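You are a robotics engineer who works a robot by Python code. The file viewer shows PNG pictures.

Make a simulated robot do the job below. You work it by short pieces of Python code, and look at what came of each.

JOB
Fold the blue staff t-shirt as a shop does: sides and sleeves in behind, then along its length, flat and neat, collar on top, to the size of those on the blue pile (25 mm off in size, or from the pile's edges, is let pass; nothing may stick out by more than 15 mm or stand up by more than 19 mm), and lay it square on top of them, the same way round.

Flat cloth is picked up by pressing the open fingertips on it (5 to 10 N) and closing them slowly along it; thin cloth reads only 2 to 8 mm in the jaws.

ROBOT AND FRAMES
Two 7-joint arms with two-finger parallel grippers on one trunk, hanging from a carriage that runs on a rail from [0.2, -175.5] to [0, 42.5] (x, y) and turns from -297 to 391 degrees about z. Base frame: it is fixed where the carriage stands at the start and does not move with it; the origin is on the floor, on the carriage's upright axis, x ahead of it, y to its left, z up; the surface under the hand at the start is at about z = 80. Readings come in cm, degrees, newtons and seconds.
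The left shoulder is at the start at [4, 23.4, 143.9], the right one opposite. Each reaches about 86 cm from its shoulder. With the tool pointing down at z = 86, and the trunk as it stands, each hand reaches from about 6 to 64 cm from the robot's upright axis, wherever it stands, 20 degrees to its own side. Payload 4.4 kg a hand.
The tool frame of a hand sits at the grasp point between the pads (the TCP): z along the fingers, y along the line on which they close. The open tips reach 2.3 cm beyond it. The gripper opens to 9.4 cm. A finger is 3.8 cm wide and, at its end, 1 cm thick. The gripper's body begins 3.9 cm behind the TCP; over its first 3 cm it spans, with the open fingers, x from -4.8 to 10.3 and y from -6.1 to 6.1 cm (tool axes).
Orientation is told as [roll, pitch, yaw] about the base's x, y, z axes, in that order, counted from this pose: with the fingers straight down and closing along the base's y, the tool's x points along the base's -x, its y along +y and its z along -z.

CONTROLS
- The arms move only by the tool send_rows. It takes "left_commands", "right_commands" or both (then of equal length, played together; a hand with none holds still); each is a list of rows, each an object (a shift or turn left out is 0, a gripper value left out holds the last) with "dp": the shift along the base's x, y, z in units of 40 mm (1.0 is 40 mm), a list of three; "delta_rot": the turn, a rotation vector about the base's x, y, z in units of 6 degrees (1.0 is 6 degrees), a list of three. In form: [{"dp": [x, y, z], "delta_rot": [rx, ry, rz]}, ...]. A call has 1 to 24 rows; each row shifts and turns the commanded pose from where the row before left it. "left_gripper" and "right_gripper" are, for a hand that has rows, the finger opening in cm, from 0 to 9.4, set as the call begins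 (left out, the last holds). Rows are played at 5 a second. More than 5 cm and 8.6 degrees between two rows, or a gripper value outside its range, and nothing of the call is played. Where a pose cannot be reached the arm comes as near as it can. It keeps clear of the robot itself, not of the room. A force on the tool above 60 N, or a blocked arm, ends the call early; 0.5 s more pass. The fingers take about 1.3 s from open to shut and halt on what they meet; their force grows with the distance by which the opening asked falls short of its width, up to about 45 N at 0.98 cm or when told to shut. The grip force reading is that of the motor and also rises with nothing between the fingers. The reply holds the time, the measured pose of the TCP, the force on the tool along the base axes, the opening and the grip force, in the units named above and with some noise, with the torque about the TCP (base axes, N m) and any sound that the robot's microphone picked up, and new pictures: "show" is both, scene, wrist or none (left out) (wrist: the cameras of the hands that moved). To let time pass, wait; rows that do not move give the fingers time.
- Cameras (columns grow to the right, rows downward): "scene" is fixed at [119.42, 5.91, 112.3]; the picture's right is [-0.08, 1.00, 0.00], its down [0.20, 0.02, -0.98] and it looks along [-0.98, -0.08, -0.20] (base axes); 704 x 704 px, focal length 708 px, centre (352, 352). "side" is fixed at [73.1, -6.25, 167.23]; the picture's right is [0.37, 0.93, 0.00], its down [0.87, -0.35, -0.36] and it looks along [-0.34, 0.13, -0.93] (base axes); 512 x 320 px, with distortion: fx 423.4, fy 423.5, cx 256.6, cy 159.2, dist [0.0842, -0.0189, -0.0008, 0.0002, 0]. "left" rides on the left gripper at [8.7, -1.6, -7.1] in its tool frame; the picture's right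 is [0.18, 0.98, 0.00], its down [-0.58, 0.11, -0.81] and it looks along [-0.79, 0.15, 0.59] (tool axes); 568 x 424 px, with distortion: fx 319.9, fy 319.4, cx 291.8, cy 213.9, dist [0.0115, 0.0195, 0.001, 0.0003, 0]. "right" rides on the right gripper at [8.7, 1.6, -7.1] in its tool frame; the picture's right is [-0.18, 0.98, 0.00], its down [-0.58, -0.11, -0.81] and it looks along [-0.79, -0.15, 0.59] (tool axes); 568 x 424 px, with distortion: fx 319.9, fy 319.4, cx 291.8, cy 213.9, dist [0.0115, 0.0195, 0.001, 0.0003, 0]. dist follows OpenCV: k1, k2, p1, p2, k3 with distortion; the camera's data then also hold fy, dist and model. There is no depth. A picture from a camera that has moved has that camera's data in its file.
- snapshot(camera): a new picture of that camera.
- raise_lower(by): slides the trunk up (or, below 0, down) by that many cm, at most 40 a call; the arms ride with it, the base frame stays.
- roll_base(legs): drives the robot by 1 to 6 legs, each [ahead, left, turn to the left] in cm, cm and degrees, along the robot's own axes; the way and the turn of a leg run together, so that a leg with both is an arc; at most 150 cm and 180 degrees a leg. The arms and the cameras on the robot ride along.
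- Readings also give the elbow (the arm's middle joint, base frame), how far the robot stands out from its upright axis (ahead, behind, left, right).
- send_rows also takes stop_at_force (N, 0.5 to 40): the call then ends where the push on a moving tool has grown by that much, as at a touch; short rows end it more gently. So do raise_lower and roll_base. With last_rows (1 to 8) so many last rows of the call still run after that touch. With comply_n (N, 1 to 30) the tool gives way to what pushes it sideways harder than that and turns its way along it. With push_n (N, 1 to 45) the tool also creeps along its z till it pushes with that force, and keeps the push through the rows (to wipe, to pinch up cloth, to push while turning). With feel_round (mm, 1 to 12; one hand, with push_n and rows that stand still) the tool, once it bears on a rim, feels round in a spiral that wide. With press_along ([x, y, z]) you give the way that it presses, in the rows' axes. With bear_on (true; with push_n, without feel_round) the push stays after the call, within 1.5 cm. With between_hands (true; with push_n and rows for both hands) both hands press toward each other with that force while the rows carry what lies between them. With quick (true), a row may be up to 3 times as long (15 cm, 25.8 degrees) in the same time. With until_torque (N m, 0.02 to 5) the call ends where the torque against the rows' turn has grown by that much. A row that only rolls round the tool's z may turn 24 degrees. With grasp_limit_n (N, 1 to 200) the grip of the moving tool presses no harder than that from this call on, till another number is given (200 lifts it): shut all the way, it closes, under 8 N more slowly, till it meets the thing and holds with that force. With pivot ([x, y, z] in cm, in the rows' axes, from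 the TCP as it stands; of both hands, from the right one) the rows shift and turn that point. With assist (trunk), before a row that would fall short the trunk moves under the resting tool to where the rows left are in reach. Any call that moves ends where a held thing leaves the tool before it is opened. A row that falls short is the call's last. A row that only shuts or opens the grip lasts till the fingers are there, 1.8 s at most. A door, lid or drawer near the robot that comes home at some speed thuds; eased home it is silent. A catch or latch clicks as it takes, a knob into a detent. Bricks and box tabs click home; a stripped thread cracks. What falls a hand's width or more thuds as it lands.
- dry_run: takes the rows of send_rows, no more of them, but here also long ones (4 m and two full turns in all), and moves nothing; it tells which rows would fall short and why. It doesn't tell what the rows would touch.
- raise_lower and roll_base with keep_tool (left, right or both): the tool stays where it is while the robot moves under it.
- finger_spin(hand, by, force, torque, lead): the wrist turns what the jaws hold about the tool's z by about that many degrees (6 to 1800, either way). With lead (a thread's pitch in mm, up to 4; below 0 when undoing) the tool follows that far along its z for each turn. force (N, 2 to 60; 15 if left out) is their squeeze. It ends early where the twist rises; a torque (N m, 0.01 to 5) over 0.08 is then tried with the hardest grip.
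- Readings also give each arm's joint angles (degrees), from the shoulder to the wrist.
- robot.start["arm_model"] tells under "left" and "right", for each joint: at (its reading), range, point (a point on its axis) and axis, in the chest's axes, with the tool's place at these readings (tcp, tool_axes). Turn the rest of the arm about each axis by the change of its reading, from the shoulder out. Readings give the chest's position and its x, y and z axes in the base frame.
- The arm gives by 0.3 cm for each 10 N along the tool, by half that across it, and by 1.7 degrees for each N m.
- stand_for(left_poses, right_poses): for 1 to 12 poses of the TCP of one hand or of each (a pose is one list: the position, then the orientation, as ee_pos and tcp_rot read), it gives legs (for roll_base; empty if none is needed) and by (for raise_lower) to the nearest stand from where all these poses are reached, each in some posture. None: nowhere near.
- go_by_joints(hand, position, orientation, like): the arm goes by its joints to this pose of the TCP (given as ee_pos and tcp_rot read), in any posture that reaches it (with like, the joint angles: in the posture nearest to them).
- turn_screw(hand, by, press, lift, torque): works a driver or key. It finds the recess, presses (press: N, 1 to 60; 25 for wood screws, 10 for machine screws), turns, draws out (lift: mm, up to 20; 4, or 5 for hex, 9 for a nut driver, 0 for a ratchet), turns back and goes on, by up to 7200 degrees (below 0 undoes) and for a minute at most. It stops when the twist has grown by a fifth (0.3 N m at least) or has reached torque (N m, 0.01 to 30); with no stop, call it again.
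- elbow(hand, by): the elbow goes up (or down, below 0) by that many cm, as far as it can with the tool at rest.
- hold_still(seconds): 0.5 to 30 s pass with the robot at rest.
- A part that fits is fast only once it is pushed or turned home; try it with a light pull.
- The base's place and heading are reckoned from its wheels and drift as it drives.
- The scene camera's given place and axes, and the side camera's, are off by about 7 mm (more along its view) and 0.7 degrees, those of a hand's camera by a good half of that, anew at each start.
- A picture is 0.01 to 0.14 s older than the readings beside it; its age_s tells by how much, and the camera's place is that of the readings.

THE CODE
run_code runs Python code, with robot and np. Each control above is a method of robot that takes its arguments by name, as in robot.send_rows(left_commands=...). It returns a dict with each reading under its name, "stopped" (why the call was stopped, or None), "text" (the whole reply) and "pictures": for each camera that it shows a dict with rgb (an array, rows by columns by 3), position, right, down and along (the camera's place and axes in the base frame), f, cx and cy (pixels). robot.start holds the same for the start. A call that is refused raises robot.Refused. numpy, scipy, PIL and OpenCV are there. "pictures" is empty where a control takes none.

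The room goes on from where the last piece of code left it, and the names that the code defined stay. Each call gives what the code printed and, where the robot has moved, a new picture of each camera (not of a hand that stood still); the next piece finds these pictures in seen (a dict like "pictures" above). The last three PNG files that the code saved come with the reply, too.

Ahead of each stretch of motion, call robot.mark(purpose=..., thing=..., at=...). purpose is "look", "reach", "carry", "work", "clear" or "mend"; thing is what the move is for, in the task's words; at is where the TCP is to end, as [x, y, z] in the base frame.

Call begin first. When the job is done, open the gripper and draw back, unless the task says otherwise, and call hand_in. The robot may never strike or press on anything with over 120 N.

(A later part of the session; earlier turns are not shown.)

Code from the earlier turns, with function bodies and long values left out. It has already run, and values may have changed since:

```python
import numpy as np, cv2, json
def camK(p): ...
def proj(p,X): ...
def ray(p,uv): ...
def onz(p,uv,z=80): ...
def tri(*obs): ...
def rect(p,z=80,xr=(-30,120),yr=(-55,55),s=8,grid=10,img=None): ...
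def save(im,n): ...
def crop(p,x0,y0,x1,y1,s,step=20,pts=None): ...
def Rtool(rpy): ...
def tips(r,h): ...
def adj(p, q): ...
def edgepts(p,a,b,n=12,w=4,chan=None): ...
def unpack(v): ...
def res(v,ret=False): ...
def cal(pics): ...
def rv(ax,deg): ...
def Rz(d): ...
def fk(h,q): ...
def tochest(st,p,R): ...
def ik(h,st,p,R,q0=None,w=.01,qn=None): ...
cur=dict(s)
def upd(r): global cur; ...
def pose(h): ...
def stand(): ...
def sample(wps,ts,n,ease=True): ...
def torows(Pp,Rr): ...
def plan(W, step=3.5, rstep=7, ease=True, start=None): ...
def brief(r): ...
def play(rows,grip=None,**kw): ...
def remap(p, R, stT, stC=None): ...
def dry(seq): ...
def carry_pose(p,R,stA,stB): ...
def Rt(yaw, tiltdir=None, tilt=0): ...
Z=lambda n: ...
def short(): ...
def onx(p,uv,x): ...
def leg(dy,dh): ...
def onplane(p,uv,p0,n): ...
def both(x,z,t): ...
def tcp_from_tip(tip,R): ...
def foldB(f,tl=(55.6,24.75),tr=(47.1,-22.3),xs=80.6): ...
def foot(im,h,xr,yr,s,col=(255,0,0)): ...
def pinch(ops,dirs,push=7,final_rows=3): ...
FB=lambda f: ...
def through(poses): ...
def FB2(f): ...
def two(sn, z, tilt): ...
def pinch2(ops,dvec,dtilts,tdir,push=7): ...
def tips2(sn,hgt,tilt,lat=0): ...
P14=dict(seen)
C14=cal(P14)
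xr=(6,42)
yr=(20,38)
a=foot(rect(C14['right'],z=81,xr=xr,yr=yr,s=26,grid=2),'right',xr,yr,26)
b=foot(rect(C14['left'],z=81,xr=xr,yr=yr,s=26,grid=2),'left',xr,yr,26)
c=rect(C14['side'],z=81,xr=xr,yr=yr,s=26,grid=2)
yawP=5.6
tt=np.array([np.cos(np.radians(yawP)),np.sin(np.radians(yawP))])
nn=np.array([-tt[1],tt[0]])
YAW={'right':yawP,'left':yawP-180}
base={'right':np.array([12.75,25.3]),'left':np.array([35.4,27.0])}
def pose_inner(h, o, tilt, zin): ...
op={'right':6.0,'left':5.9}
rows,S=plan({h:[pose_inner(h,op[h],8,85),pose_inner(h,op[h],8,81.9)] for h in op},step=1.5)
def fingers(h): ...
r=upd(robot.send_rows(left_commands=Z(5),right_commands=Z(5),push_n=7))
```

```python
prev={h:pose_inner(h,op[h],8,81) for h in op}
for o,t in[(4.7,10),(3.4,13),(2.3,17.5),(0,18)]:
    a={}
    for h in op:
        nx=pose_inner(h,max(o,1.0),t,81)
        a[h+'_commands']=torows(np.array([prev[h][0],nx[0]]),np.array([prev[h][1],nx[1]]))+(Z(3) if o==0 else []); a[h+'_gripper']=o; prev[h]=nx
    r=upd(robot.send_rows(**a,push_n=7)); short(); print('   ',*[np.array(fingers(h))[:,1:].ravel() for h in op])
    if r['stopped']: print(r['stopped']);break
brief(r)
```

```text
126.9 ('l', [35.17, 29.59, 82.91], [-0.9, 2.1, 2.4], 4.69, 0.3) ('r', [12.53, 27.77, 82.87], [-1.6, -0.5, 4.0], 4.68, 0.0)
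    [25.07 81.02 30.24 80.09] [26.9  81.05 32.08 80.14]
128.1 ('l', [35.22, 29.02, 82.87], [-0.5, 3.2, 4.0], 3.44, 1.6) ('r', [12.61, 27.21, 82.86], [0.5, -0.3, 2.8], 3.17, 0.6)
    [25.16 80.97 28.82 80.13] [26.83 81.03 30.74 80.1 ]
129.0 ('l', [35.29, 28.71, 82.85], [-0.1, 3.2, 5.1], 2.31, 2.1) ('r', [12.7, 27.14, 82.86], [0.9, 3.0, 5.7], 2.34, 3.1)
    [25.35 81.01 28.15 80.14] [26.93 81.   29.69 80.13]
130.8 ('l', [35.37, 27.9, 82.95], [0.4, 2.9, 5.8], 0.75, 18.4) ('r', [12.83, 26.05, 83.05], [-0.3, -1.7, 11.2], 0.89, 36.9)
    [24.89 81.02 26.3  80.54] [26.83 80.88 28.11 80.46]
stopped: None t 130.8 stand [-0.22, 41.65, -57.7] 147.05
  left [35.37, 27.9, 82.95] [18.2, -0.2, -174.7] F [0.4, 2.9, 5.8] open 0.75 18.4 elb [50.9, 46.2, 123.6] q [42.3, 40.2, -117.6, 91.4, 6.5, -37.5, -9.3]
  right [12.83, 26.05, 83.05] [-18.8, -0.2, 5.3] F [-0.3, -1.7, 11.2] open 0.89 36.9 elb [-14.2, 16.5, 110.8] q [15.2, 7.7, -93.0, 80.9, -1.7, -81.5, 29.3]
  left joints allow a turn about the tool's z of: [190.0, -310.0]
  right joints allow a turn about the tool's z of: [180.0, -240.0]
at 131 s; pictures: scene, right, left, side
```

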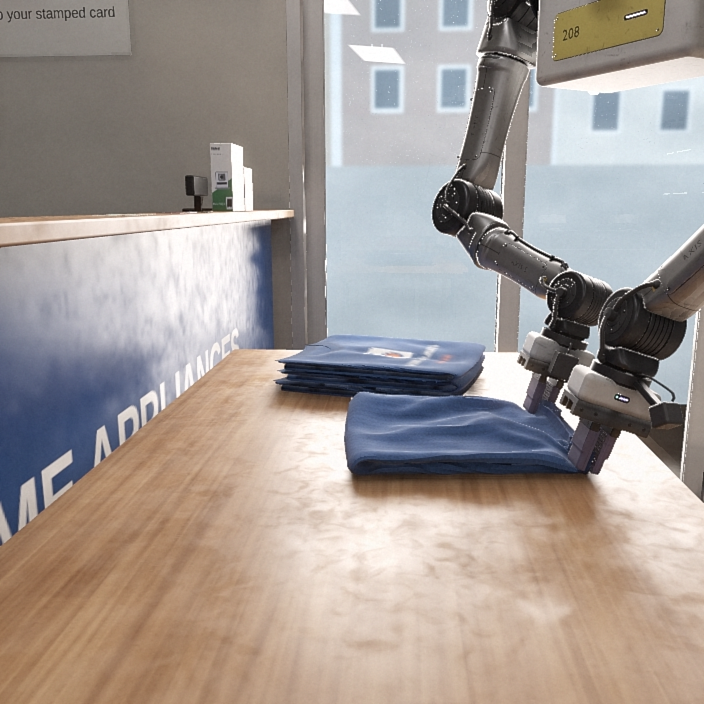

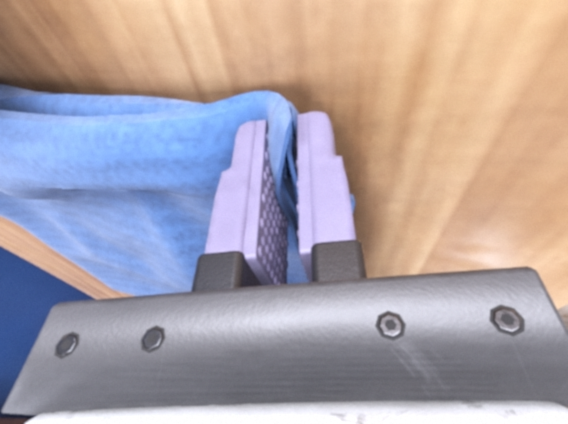

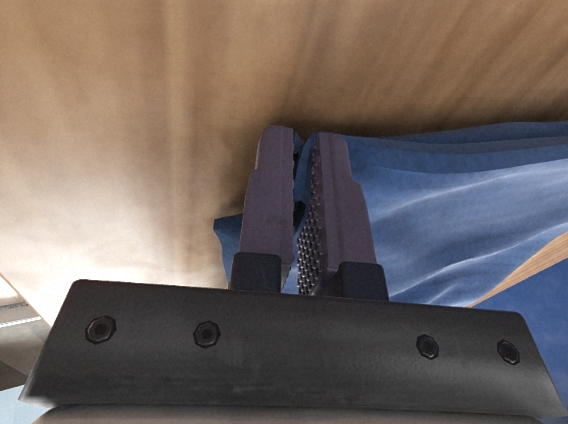

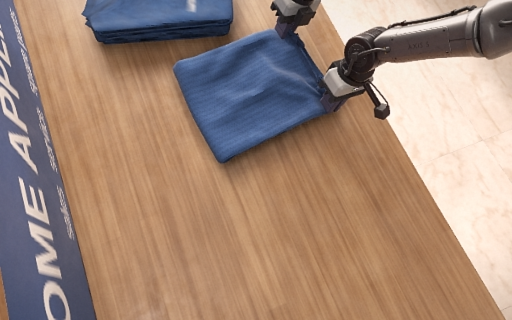

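```python
P15=dict(seen);C15=cal(P15)
save(np.hstack([crop(P15['right'],210,70,390,300,4),crop(P15['left'],200,90,380,320,4)]),'a.png')
save(np.hstack([crop(P15['scene'],510,385,630,485,6),crop(P15['side'],260,15,360,115,6)]),'b.png')
pl,Rl=pose('left');pr,Rr=pose('right')
tipL=pl+2.3*Rl[:,2];tipR=pr+2.3*Rr[:,2];print(tipL,tipR,np.linalg.norm(tipL-tipR))
cP=(tipL+tipR)[:2]/2
offL=np.array([(tipL[:2]-cP)@tt,(tipL[:2]-cP)@nn]);print(cP,offL)
def held(c,z,yaw,tilt):
    # c,z: middle between the fingertips; yaw: packet's yaw (5.6 as it lies); tilt>0: fingers point along +n
    t=np.array([np.cos(np.radians(yaw)),np.sin(np.radians(yaw))]);n=np.array([-t[1],t[0]]);o={}
    for h,sg,dy in(('left',1,-180),('right',-1,0)):
        R=Rt(yaw+dy,n,tilt); o[h]=(tcp_from_tip(np.r_[np.array(c)+sg*(offL[0]*t+offL[1]*n),z],R),R)
    return o
aP=np.array([.272,.962]);yawF=-15.8
foldMid=np.array([-4.4,17.5]);endMid=foldMid-29*aP;print(endMid)
sA=stand()
for sB in [(41.6,-100,147),(38,-95,150),(41.6,-85,147)]:
    seq=[(sA,held(cP-[0,2],90,yawP,-15)),(sA,held([24,10],108,0,0)),(sA,held([21,9],118,0,0)),(sB,held(foldMid,117,yawF,0)),(sB,held(foldMid-15*aP,102,yawF,20)),(sB,held(endMid,88,yawF,38))]
    print(sB);dry(seq)
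```

```text
[35.43 27.18 80.77] [12.91 25.31 80.87] 22.60059238061636
[24.17 26.25] [11.3  -0.17]
[-12.29 -10.4 ]
(41.6, -100, 147)
left hand would fall short: row 4, 6 (row 4: joint 4 at its end (1 is at the shoulder); short by 0.5 cm and 1.0 degrees; the last pose is in reach with the trunk moved by -20.0 cm; with assist the robot looks for a place from which the rows are in reach)
right hand would fall short: row 4, 6 (row 4: joint 4 at its end (1 is at the shoulder); short by 3.0 cm and 8.0 degrees; the last pose is in reach with the trunk moved by -20.0 cm; with assist the robot looks for a place from which the rows are in reach)
(38, -95, 150)
left hand would fall short: row 6 (row 6: the arm is stretched; short by 7.0 cm and 6.0 degrees; the last pose is in reach with the trunk moved by -30.0 cm; with assist the robot looks for a place from which the rows are in reach)
right hand would fall short: row 4, 5, 6 (row 4: joint 4 at its end (1 is at the shoulder); short by 7.9 cm and 11.0 degrees; the last pose is in reach with the trunk moved by -15.0 cm; with assist the robot looks for a place from which the rows are in reach)
(41.6, -85, 147)
left hand would fall short: row 6 (row 6: the arm is stretched; short by 10.6 cm and 9.0 degrees; no clear posture reaches the last pose from here; with assist the robot looks for a place from which the rows are in reach)
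right hand would fall short: row 4, 5 (row 4: joint 4 at its end (1 is at the shoulder); short by 9.0 cm and 7.0 degrees; another posture of the arm reaches the last pose; with assist the robot looks for a place from which the rows are in reach)
at 131 s; pictures: scene, side, a.png, b.png
```

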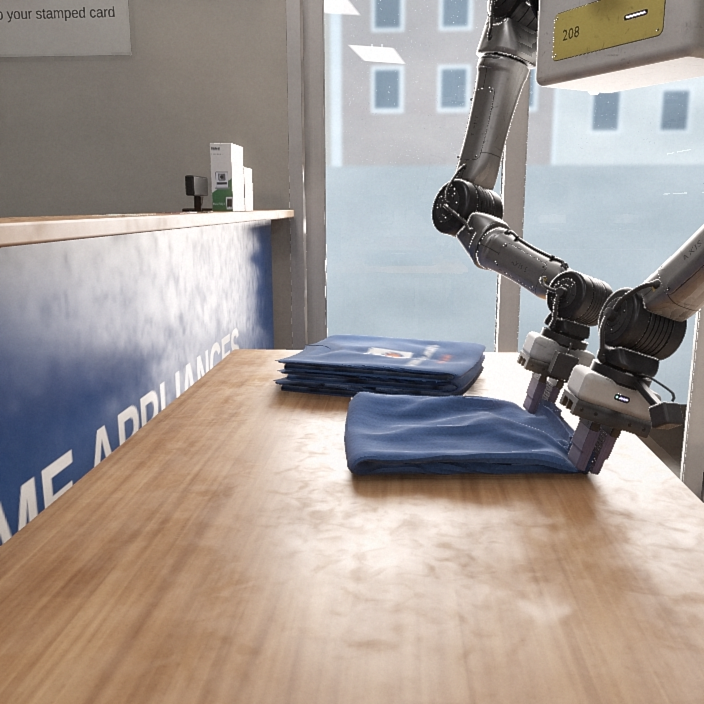

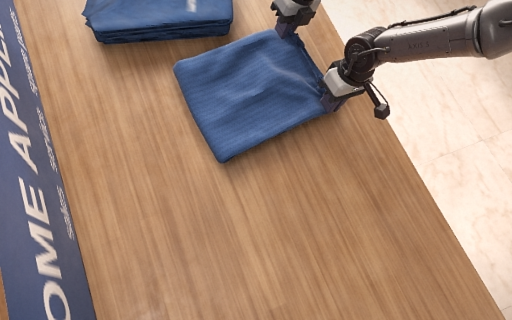

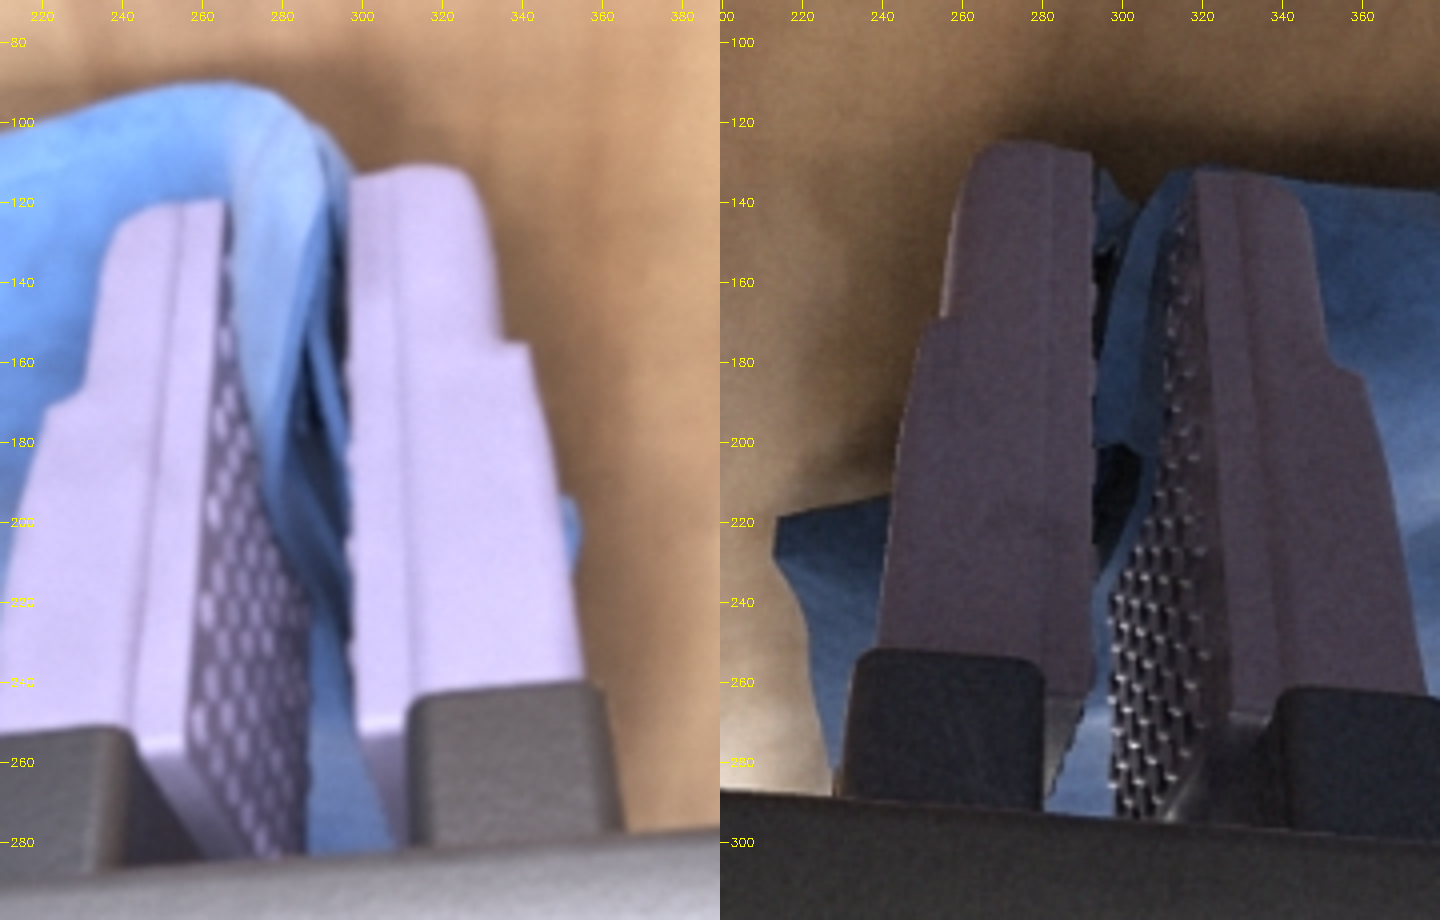

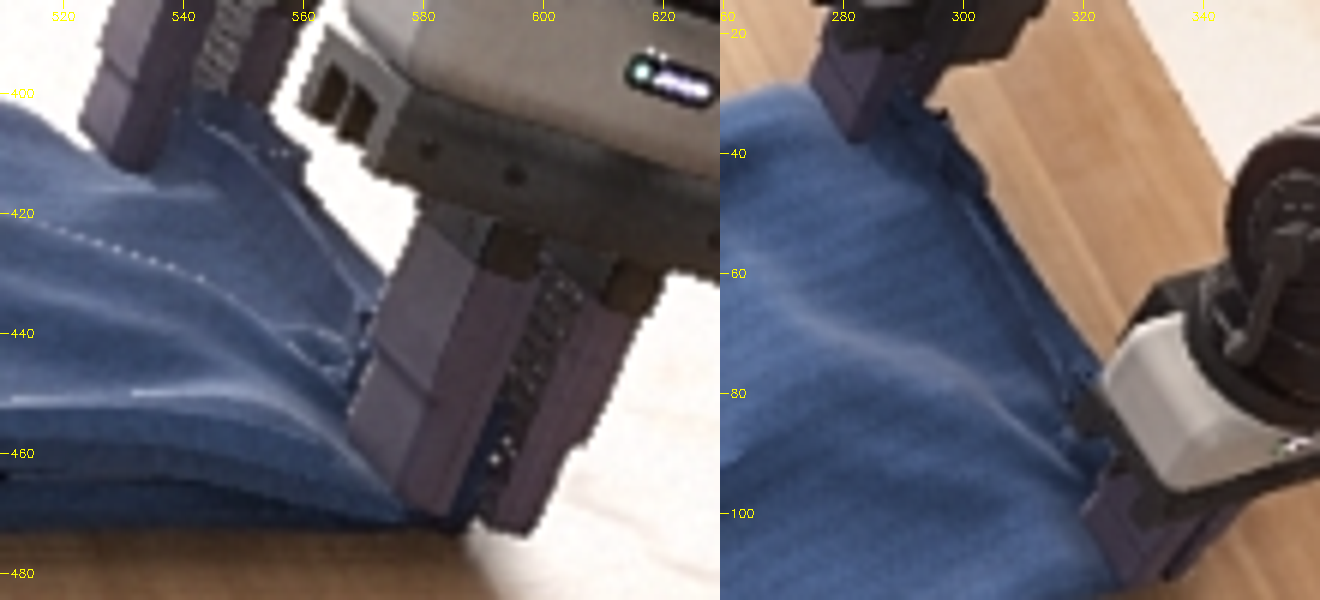

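```python
def carry_all(d,sa,sb): return {h:carry_pose(*d[h],sa,sb) for h in d}
endMid=np.array([-12.0,-9.2]);startMid=endMid+27*aP;print(startMid)
def drape(f,t0=25,t1=35): return held(startMid+(endMid-startMid)*f,116.5+(86.9-116.5)*f,yawF,t0+(t1-t0)*f)
for sB in [(41.6,-100,134),(38,-104,138),(34,-104,142),(31,-106,147)]:
    sA2=(sA[0],sA[1],sB[2])
    seq=[(sA,held(cP,95,yawP,-10)),(sA,held([22,20],108,10,5)),(sB,drape(0)),(sB,drape(.3)),(sB,drape(.65)),(sB,drape(1))]
    print(sB,{h:v[0] for h,v in carry_all(drape(0),sB,sA).items()});dry(seq)
```

```text
[-4.66 16.77]
(41.6, -100, 134) {'left': array([ 23.88,  24.18, 131.63]), 'right': array([  3.51,  14.39, 131.63])}
every row is in reach
(38, -104, 138) {'left': array([ 22.44,  28.37, 127.63]), 'right': array([  2.8 ,  17.19, 127.63])}
every row is in reach
(34, -104, 142) {'left': array([ 19.55,  31.14, 123.63]), 'right': array([ -0.09,  19.96, 123.63])}
left hand would fall short: row 3 (row 3: joint 4 at its end (1 is at the shoulder); short by 2.0 cm and 2.0 degrees; another posture of the arm reaches the last pose; with assist the robot looks for a place from which the rows are in reach)
right hand would fall short: row 3 (row 3: joint 4 at its end (1 is at the shoulder); short by 4.0 cm and 7.0 degrees; another posture of the arm reaches the last pose; with assist the robot looks for a place from which the rows are in reach)
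(31, -106, 147) {'left': array([ 17.67,  33.82, 118.63]), 'right': array([ -1.57,  21.96, 118.63])}
left hand would fall short: row 3 (row 3: joint 4 at its end (1 is at the shoulder); short by 2.6 cm and 3.0 degrees; another posture of the arm reaches the last pose; with assist the robot looks for a place from which the rows are in reach)
right hand would fall short: row 3 (row 3: joint 4 at its end (1 is at the shoulder); short by 2.9 cm and 5.0 degrees; another posture of the arm reaches the last pose; with assist the robot looks for a place from which the rows are in reach)
at 131 s; pictures: scene, side
```

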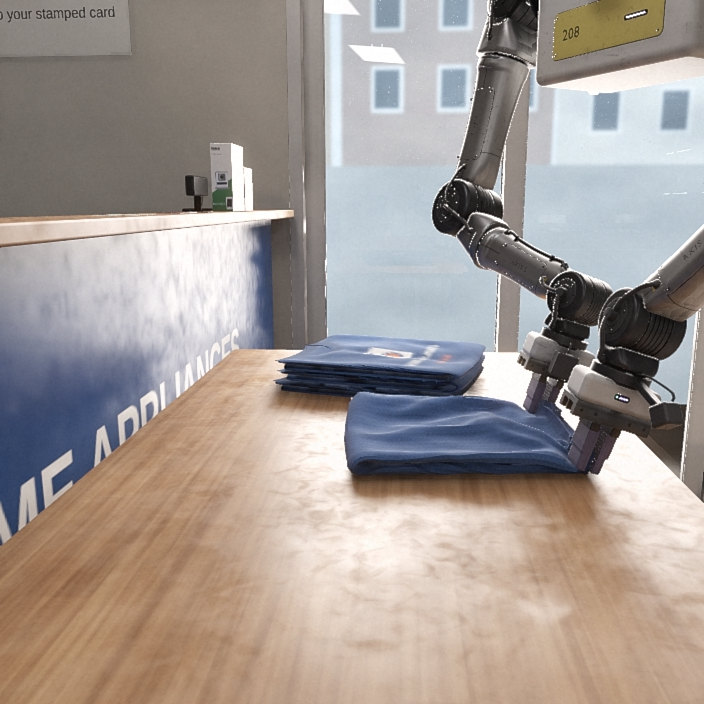

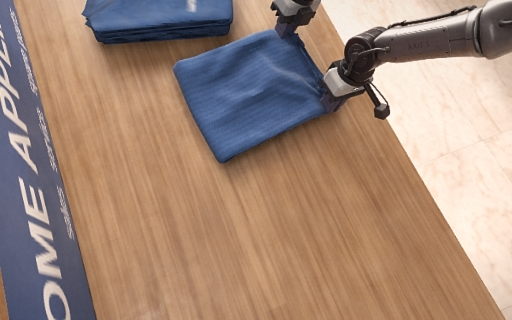

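```python
robot.mark(purpose='carry',thing='folded blue staff t-shirt',at=[-1.7,-13.5,88.8])
def go2(ds,step=2.2,rstep=6,**kw):
    rows,S=plan({h:[d[h] for d in ds] for h in('left','right')},step=step,rstep=rstep)
    return play(rows,**kw)
r=go2([held(cP-.3*nn,83.5,yawP,-16),held(cP-2.5*nn,91,yawP,-6)],step=1.5); brief(r)
```

```text
stopped: None t 132.9 stand [-0.22, 41.65, -57.7] 146.96
  left [35.58, 25.0, 93.15] [5.8, 0.5, -174.2] F [-0.6, -0.2, -2.1] open 0.68 14.7 elb [54.6, 41.4, 131.0] q [61.2, 41.1, -124.3, 107.2, 36.8, -50.2, -22.1]
  right [12.98, 23.2, 92.95] [-5.3, 0.2, 5.8] F [0.2, 1.8, -1.3] open 0.73 31.3 elb [-16.7, 11.0, 112.4] q [20.2, 15.4, -85.0, 102.8, 16.6, -91.3, 21.0]
  left joints allow a turn about the tool's z of: [170.0, -290.0]
  right joints allow a turn about the tool's z of: [170.0, -250.0]
at 133 s; pictures: scene, right, left, side
```

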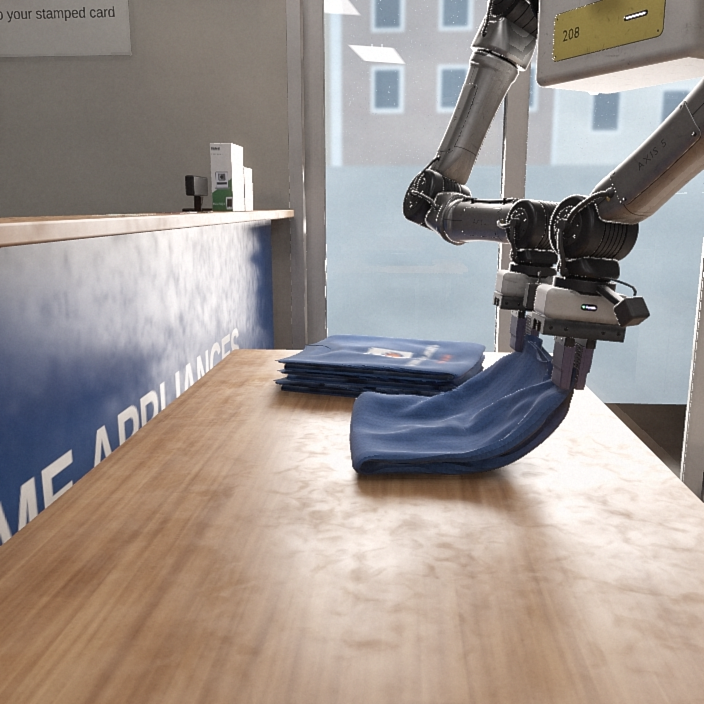

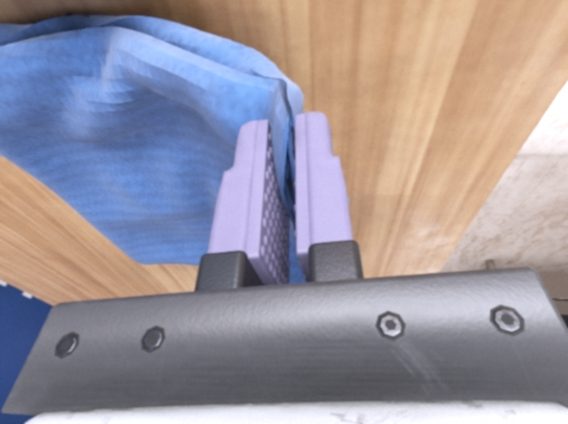

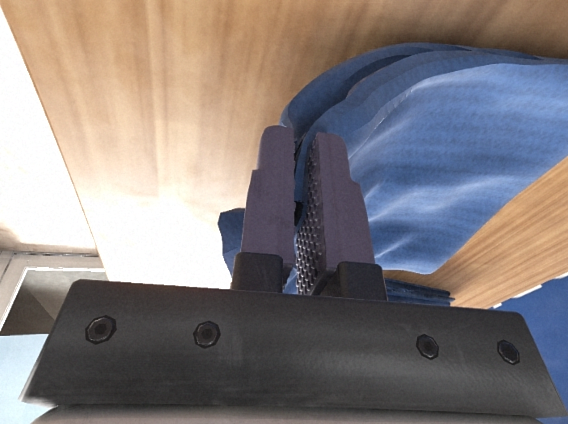

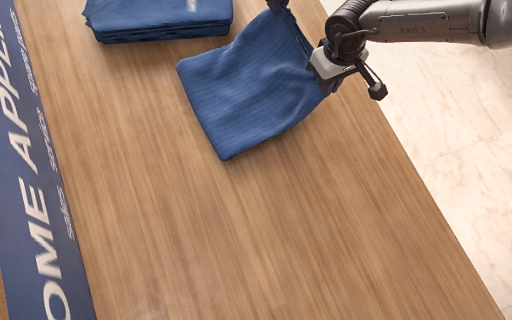

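```python
sA=stand();sB=(41.6,-100,134)
pre=carry_all(drape(0),sB,sA)
ds=[held([24.4,20.5],103,yawP,3),held([23.5,19.5],115,8,12),held([19.5,19.5],124,17,19),pre]
dry([(sA,d) for d in ds])
r=go2(ds,step=2.6); brief(r)
if not r['stopped']:
    r=upd(robot.roll_base(legs=[[0,0,sB[1]-stand()[1]]])); brief(r)
```

```text
every row is in reach
stopped: None t 137.1 stand [-0.22, 41.65, -57.7] 147.06
  left [23.9, 24.23, 131.5] [-25.1, -0.2, -153.6] F [0.5, 1.3, -2.4] open 0.65 13.6 elb [54.9, 33.8, 153.0] q [101.8, 34.6, -104.4, 134.6, 117.3, -77.7, -2.9]
  right [3.49, 14.43, 131.5] [25.2, -0.1, 26.4] F [2.4, 0.6, 0.0] open 0.73 30.4 elb [-18.6, -10.4, 136.6] q [68.9, 36.7, -69.6, 140.4, 109.2, -99.3, 21.5]
  left joints allow a turn about the tool's z of: [180.0, -210.0]
  right joints allow a turn about the tool's z of: [160.0, -200.0]
stopped: None t 139.5 stand [0.07, 41.5, -100.0] 147.06
  left [6.02, 12.58, 131.45] [-25.2, -0.2, 164.2] F [0.5, 0.4, -2.2] open 0.65 14.2 elb [35.41, -1.1, 152.9] q [101.8, 34.6, -104.5, 134.5, 117.3, -77.6, -3.0]
  right [-15.74, 19.06, 131.46] [25.3, -0.2, -15.6] F [2.1, -2.6, -0.8] open 0.73 30.4 elb [-48.8, 15.6, 136.6] q [68.8, 36.9, -69.6, 140.4, 109.2, -99.3, 21.1]
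at 139 s; pictures: scene, right, left, side
```

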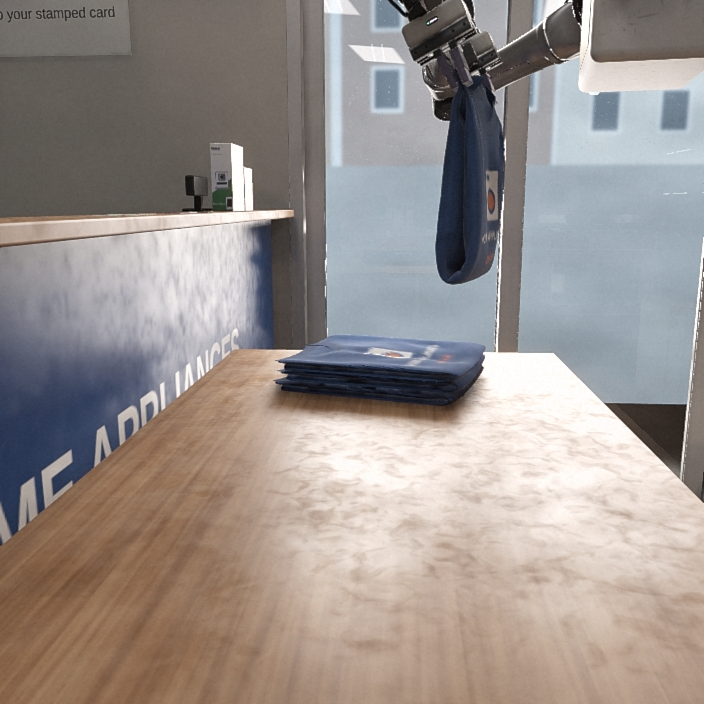

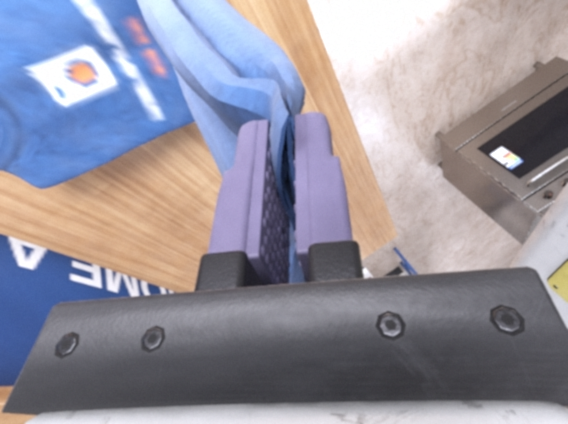

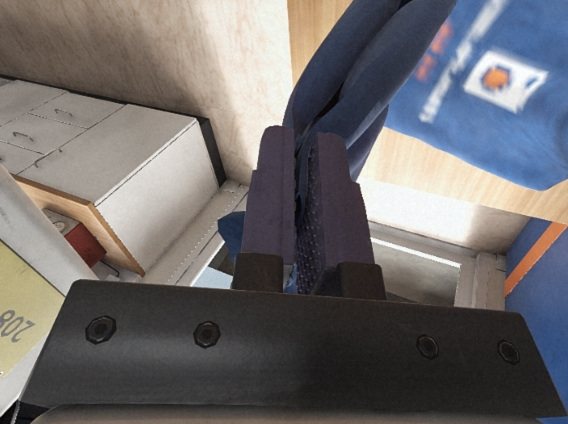

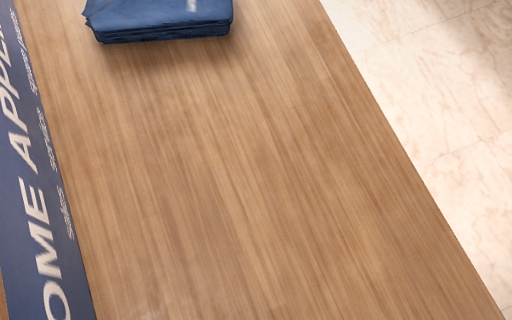

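```python
P16=dict(seen);C16=cal(P16)
xr=(-30,16);yr=(-24,26)
save(np.hstack([rect(C16['right'],z=85.4,xr=xr,yr=yr,s=14,grid=5),rect(C16['left'],z=85.4,xr=xr,yr=yr,s=14,grid=5)]),'a.png')
T=np.vstack([tips(cur,'left'),tips(cur,'right')])
save(crop(P16['scene'],390,20,540,300,4,pts=proj(C16['scene'],T)),'b.png')
print('logo',tri((C16['right'],(82,72)),(C16['left'],(496,79))),tri((C16['right'],(82,72)),(C16['left'],(496,79)),(C16['scene'],(392,354.5))))
```

```text
logo (array([-8.96,  2.43, 82.96]), [array([-0.4,  0.2]), array([-0.4, -0.2])]) (array([-8.91,  2.91, 84.58]), [array([3. , 3.2]), array([-4.6,  3.9]), array([-1.9,  1.8])])
at 139 s; pictures: a.png, b.png
```

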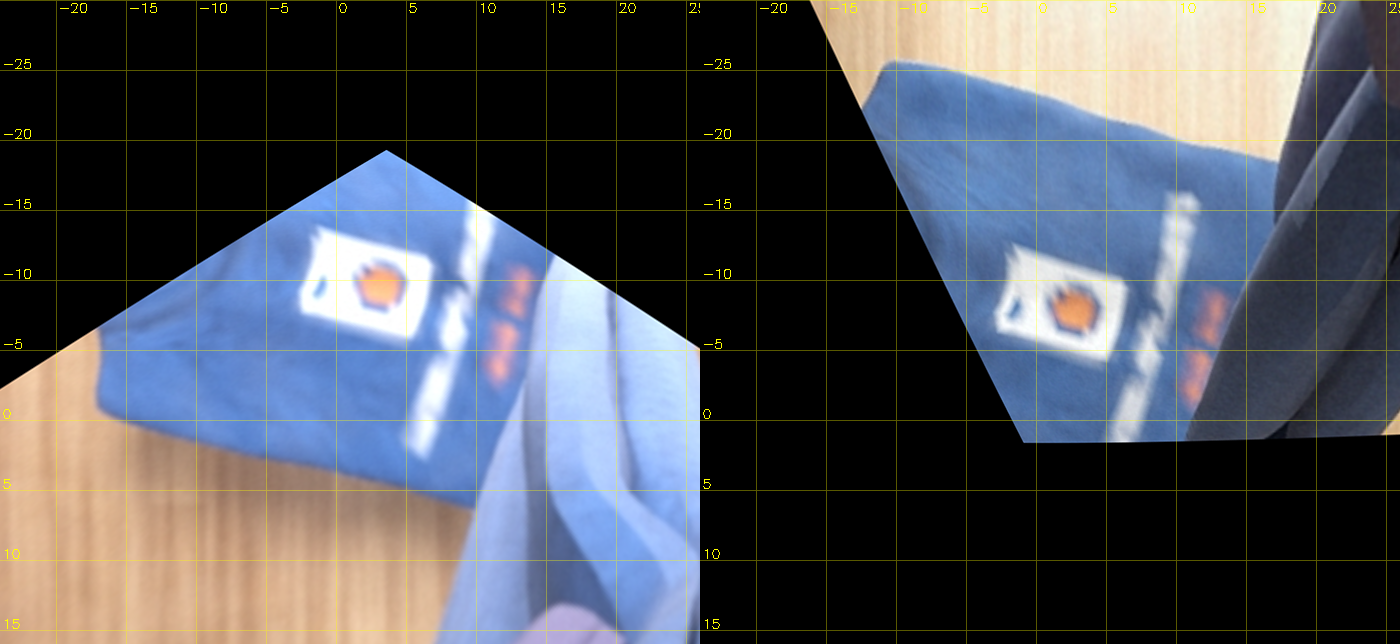

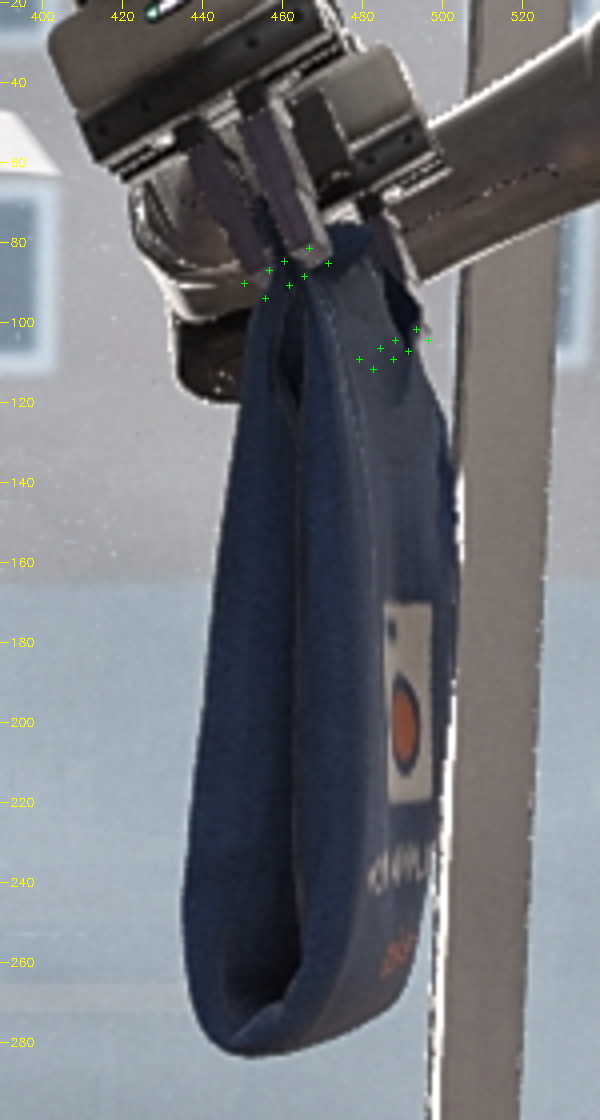

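```python
yawF=-15.2; aP=np.array([np.sin(np.radians(15.2)),np.cos(np.radians(15.2))]); bP=np.array([aP[1],-aP[0]])
endMid=np.array([-11.55,-9.95])
def lay(sa,z,t): return held(endMid+sa*aP,z,yawF,t)
path=[lay(29.6,115.3,30),lay(27,113.3,30),lay(21.5,109,30),lay(15,103.3,31),lay(9,97.5,32),lay(3.5,91.3,34),lay(0,86.9,35)]
st=stand();sB=(st[0],st[1],st[2]-13)
dry([(sB,d) for d in path])
r=upd(robot.raise_lower(by=-13)); short()
r=go2(path[:4],step=1.7); brief(r)
```

```text
every row is in reach
142.5 ('l', [5.99, 12.6, 118.49], [-0.4, 0.6, -0.9], 0.65, 13.7) ('r', [-15.73, 19.09, 118.5], [3.1, -0.4, 1.0], 0.73, 30.1)
stopped: None t 145.7 stand [0.08, 41.5, -100.0] 134.16
  left [2.94, 0.29, 105.22] [-31.1, 0.2, 164.9] F [0.4, 2.1, 0.7] open 0.65 13.3 elb [30.8, -2.9, 131.0] q [86.5, 27.3, -110.2, 101.9, 111.6, -81.6, -26.1]
  right [-18.79, 6.52, 105.26] [30.7, 0.2, -15.0] F [4.6, -1.4, 2.4] open 0.73 30.2 elb [-47.7, 17.3, 118.5] q [59.6, 35.6, -76.2, 109.3, 95.5, -100.8, -11.1]
  left joints allow a turn about the tool's z of: [150.0, -220.0]
  right joints allow a turn about the tool's z of: [180.0, -160.0]
at 146 s; pictures: scene, right, left, side
```

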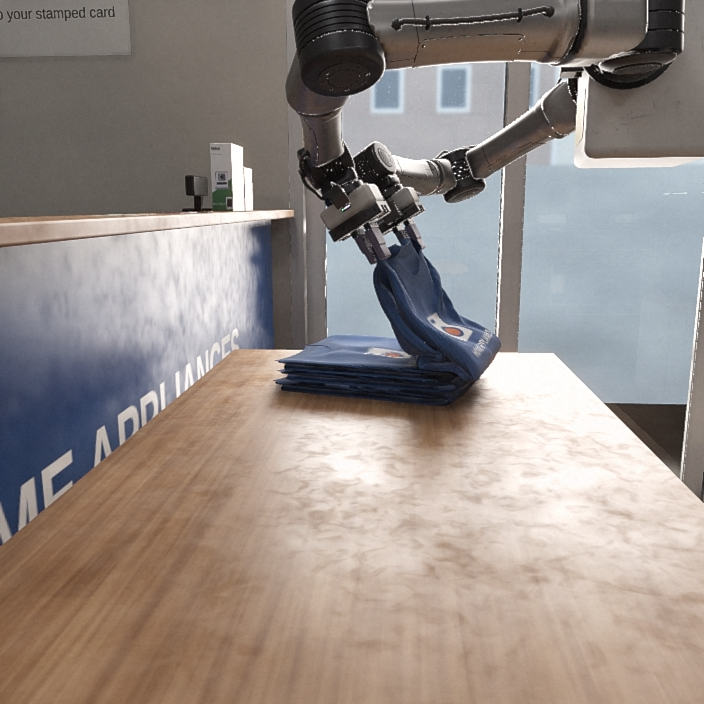

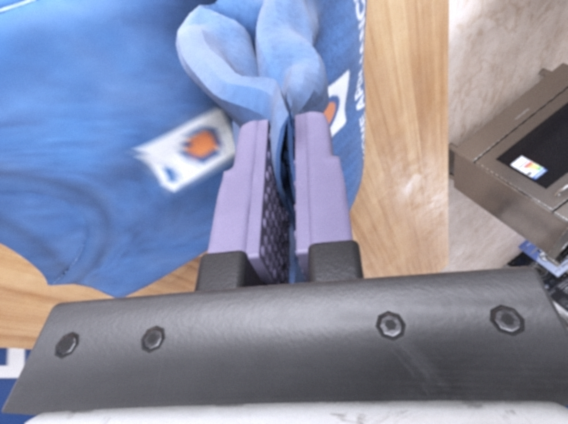

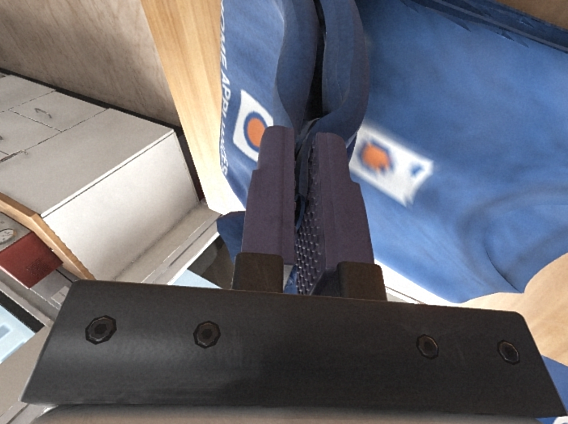

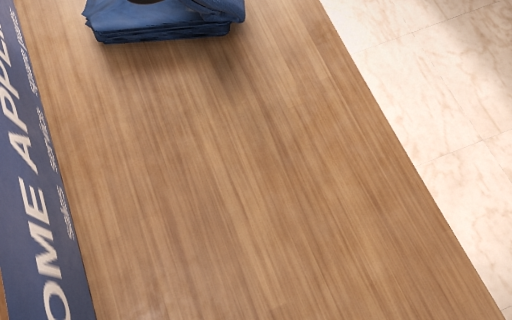

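```python
P17=dict(seen);C17=cal(P17)
save(crop(P17['scene'],265,225,515,415,5),'a.png')
save(crop(P17['side'],70,0,260,55,7,step=10),'b.png')
xr=(-30,16);yr=(-24,26)
save(np.hstack([rect(C17['right'],z=85.2,xr=xr,yr=yr,s=14,grid=5),rect(C17['left'],z=85.2,xr=xr,yr=yr,s=14,grid=5)]),'c.png')
```

```text
at 146 s; pictures: a.png, b.png, c.png
```

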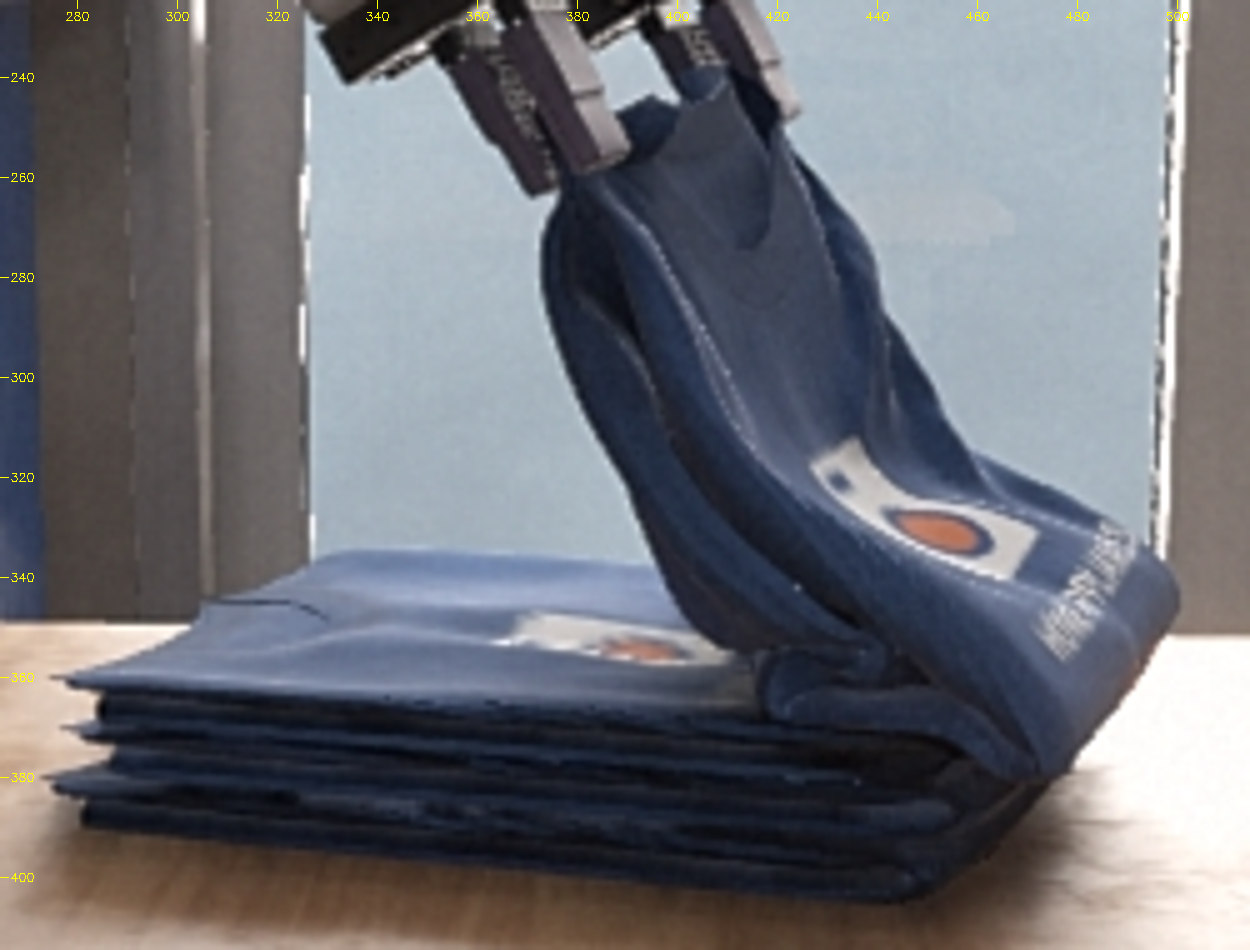

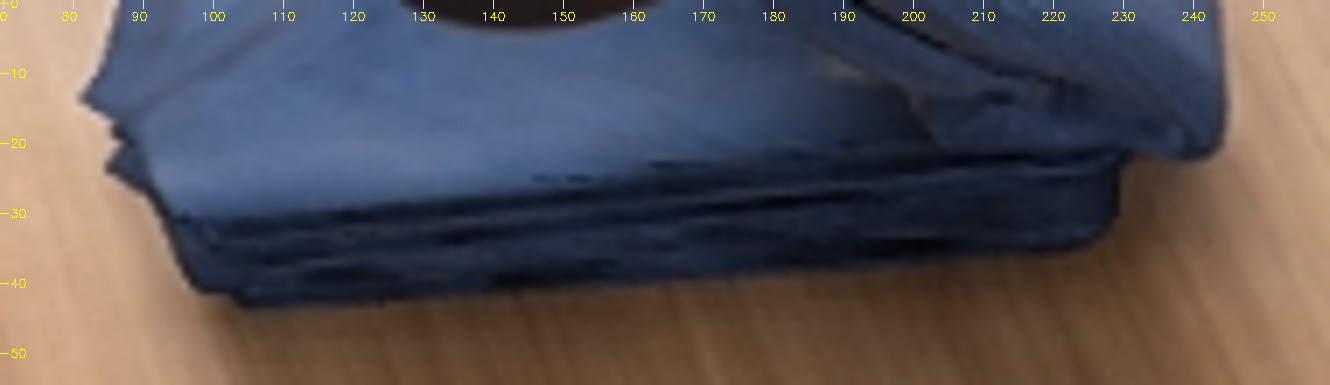

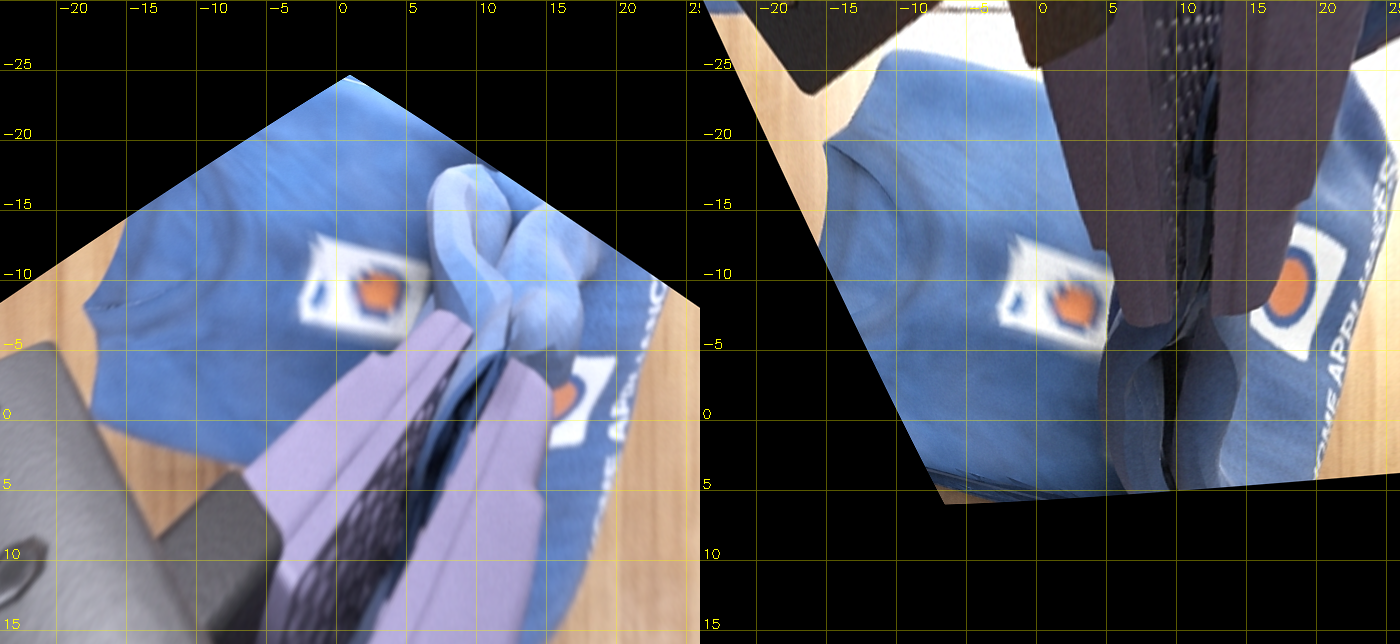

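```python
E0=np.array([.14,-16.57]);E1=np.array([8.69,13.8]);ea=(E1-E0)/np.linalg.norm(E1-E0);eb=np.array([ea[1],-ea[0]])
def rel(X): return 'along %.1f (pile %.1f) out %.1f z %.1f'%((X[:2]-E0)@ea,np.linalg.norm(E1-E0),(X[:2]-E0)@eb,X[2])
for a,b in[((419,368),(203.5,20.5)),((471,379),(241,21.5))]:
    X,e_=tri((C17['scene'],a),(C17['side'],b));print(X,e_,rel(X))
print('far collar tip',onz(C17['left'],[(522,282)],84.5),'near tip',onz(C17['right'],[(49,284)],84.2))
for t in(38,44):
    path2=[lay(22,110.5,33),lay(29,114.3,t-2),lay(33,113.6,t),lay(32.5,111.5,t),lay(25,109,36),lay(17,103.8,33),lay(9,96.8,33),lay(3.5,91,34),lay(0,86.9,35)]
    dry([(stand(),d) for d in path2])
```

```text
[ 7.23  7.79 86.13] [array([-0.7,  0.1]), array([ 0.5, -0.2])] along 25.4 (pile 31.6) out 0.2 z 86.1
[ 9.91 16.04 85.1 ] [array([-0.2,  0. ]), array([ 0.1, -0.1])] along 34.0 (pile 31.6) out 0.6 z 85.1
far collar tip [[-18.97 -14.82  84.5 ]] near tip [[ -7.45 -18.93  84.2 ]]
every row is in reach
every row is in reach
at 146 s; pictures: scene, side
```

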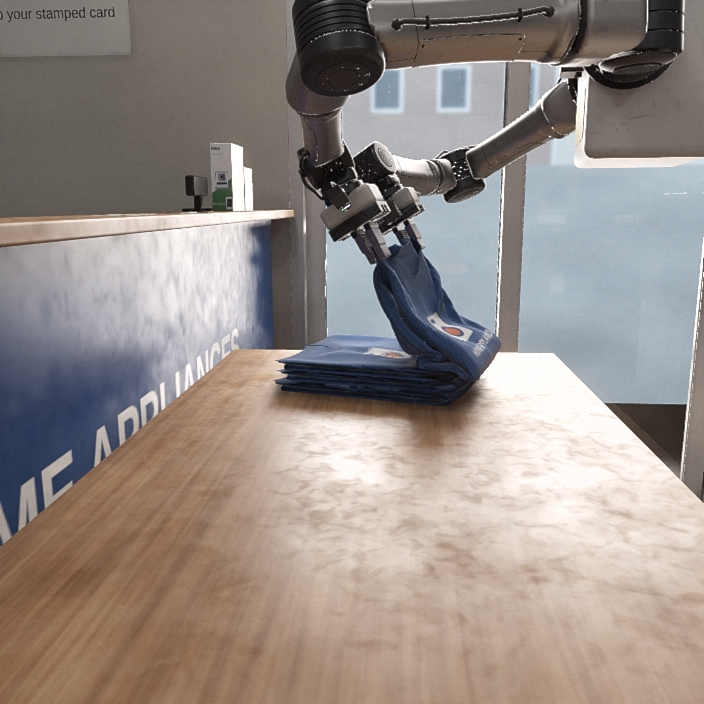

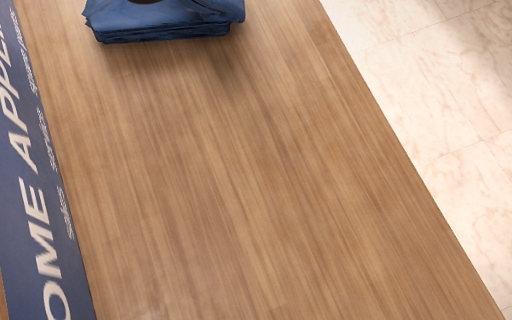

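```python
e_=lay(33.5,111.5,38)['left'][0]
robot.mark(purpose='mend',thing='folded blue staff t-shirt',at=[float(x) for x in e_])
r=go2([lay(22,111,33),lay(29,115,36),lay(33.3,114,38),lay(33.5,111.5,38)],step=1.8); brief(r)
```

```text
stopped: None t 149.8 stand [0.08, 41.5, -100.0] 134.12
  left [7.74, 17.84, 113.36] [-37.7, 0.0, 164.9] F [-1.3, 0.7, -0.5] open 0.65 13.9 elb [35.1, -1.7, 134.8] q [93.0, 34.2, -109.9, 137.3, 117.1, -73.4, -1.7]
  right [-13.9, 24.12, 113.26] [38.4, -0.3, -15.5] F [4.3, -0.8, 2.4] open 0.73 30.3 elb [-48.6, 17.5, 119.6] q [61.6, 37.3, -78.8, 141.5, 107.4, -90.8, 19.8]
  left joints allow a turn about the tool's z of: [180.0, -210.0]
  right joints allow a turn about the tool's z of: [160.0, -200.0]
at 150 s; pictures: scene, right, left, side
```

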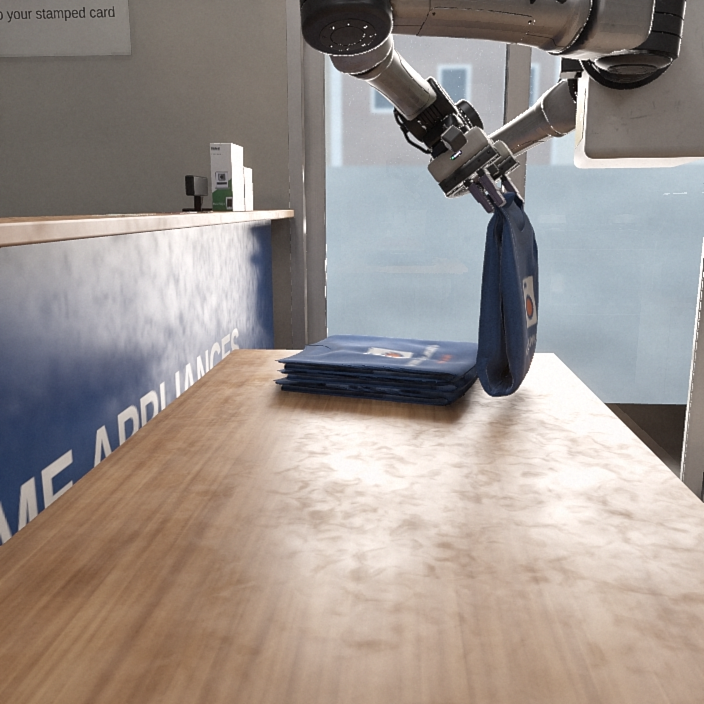

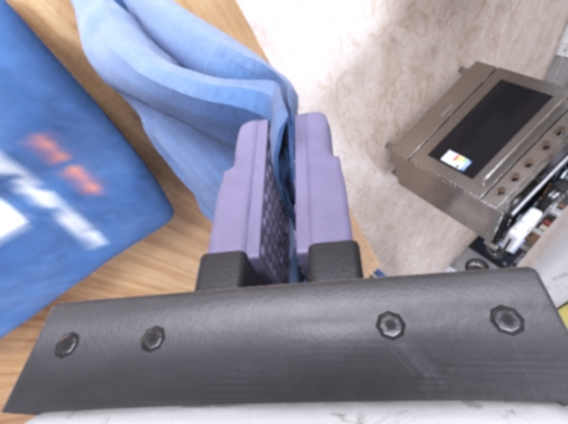

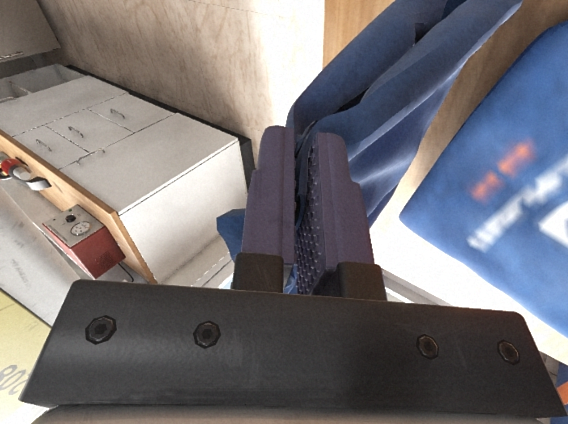

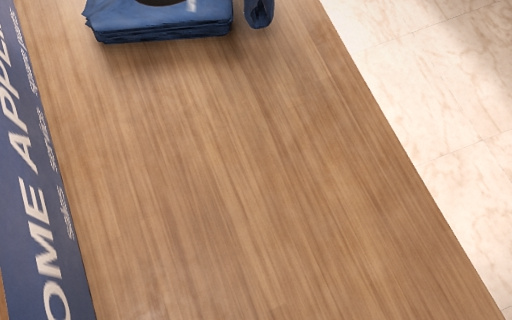

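```python
P18=dict(seen)
save(crop(P18['scene'],370,170,550,420,4),'a.png')
```

```text
at 150 s; pictures: a.png
```

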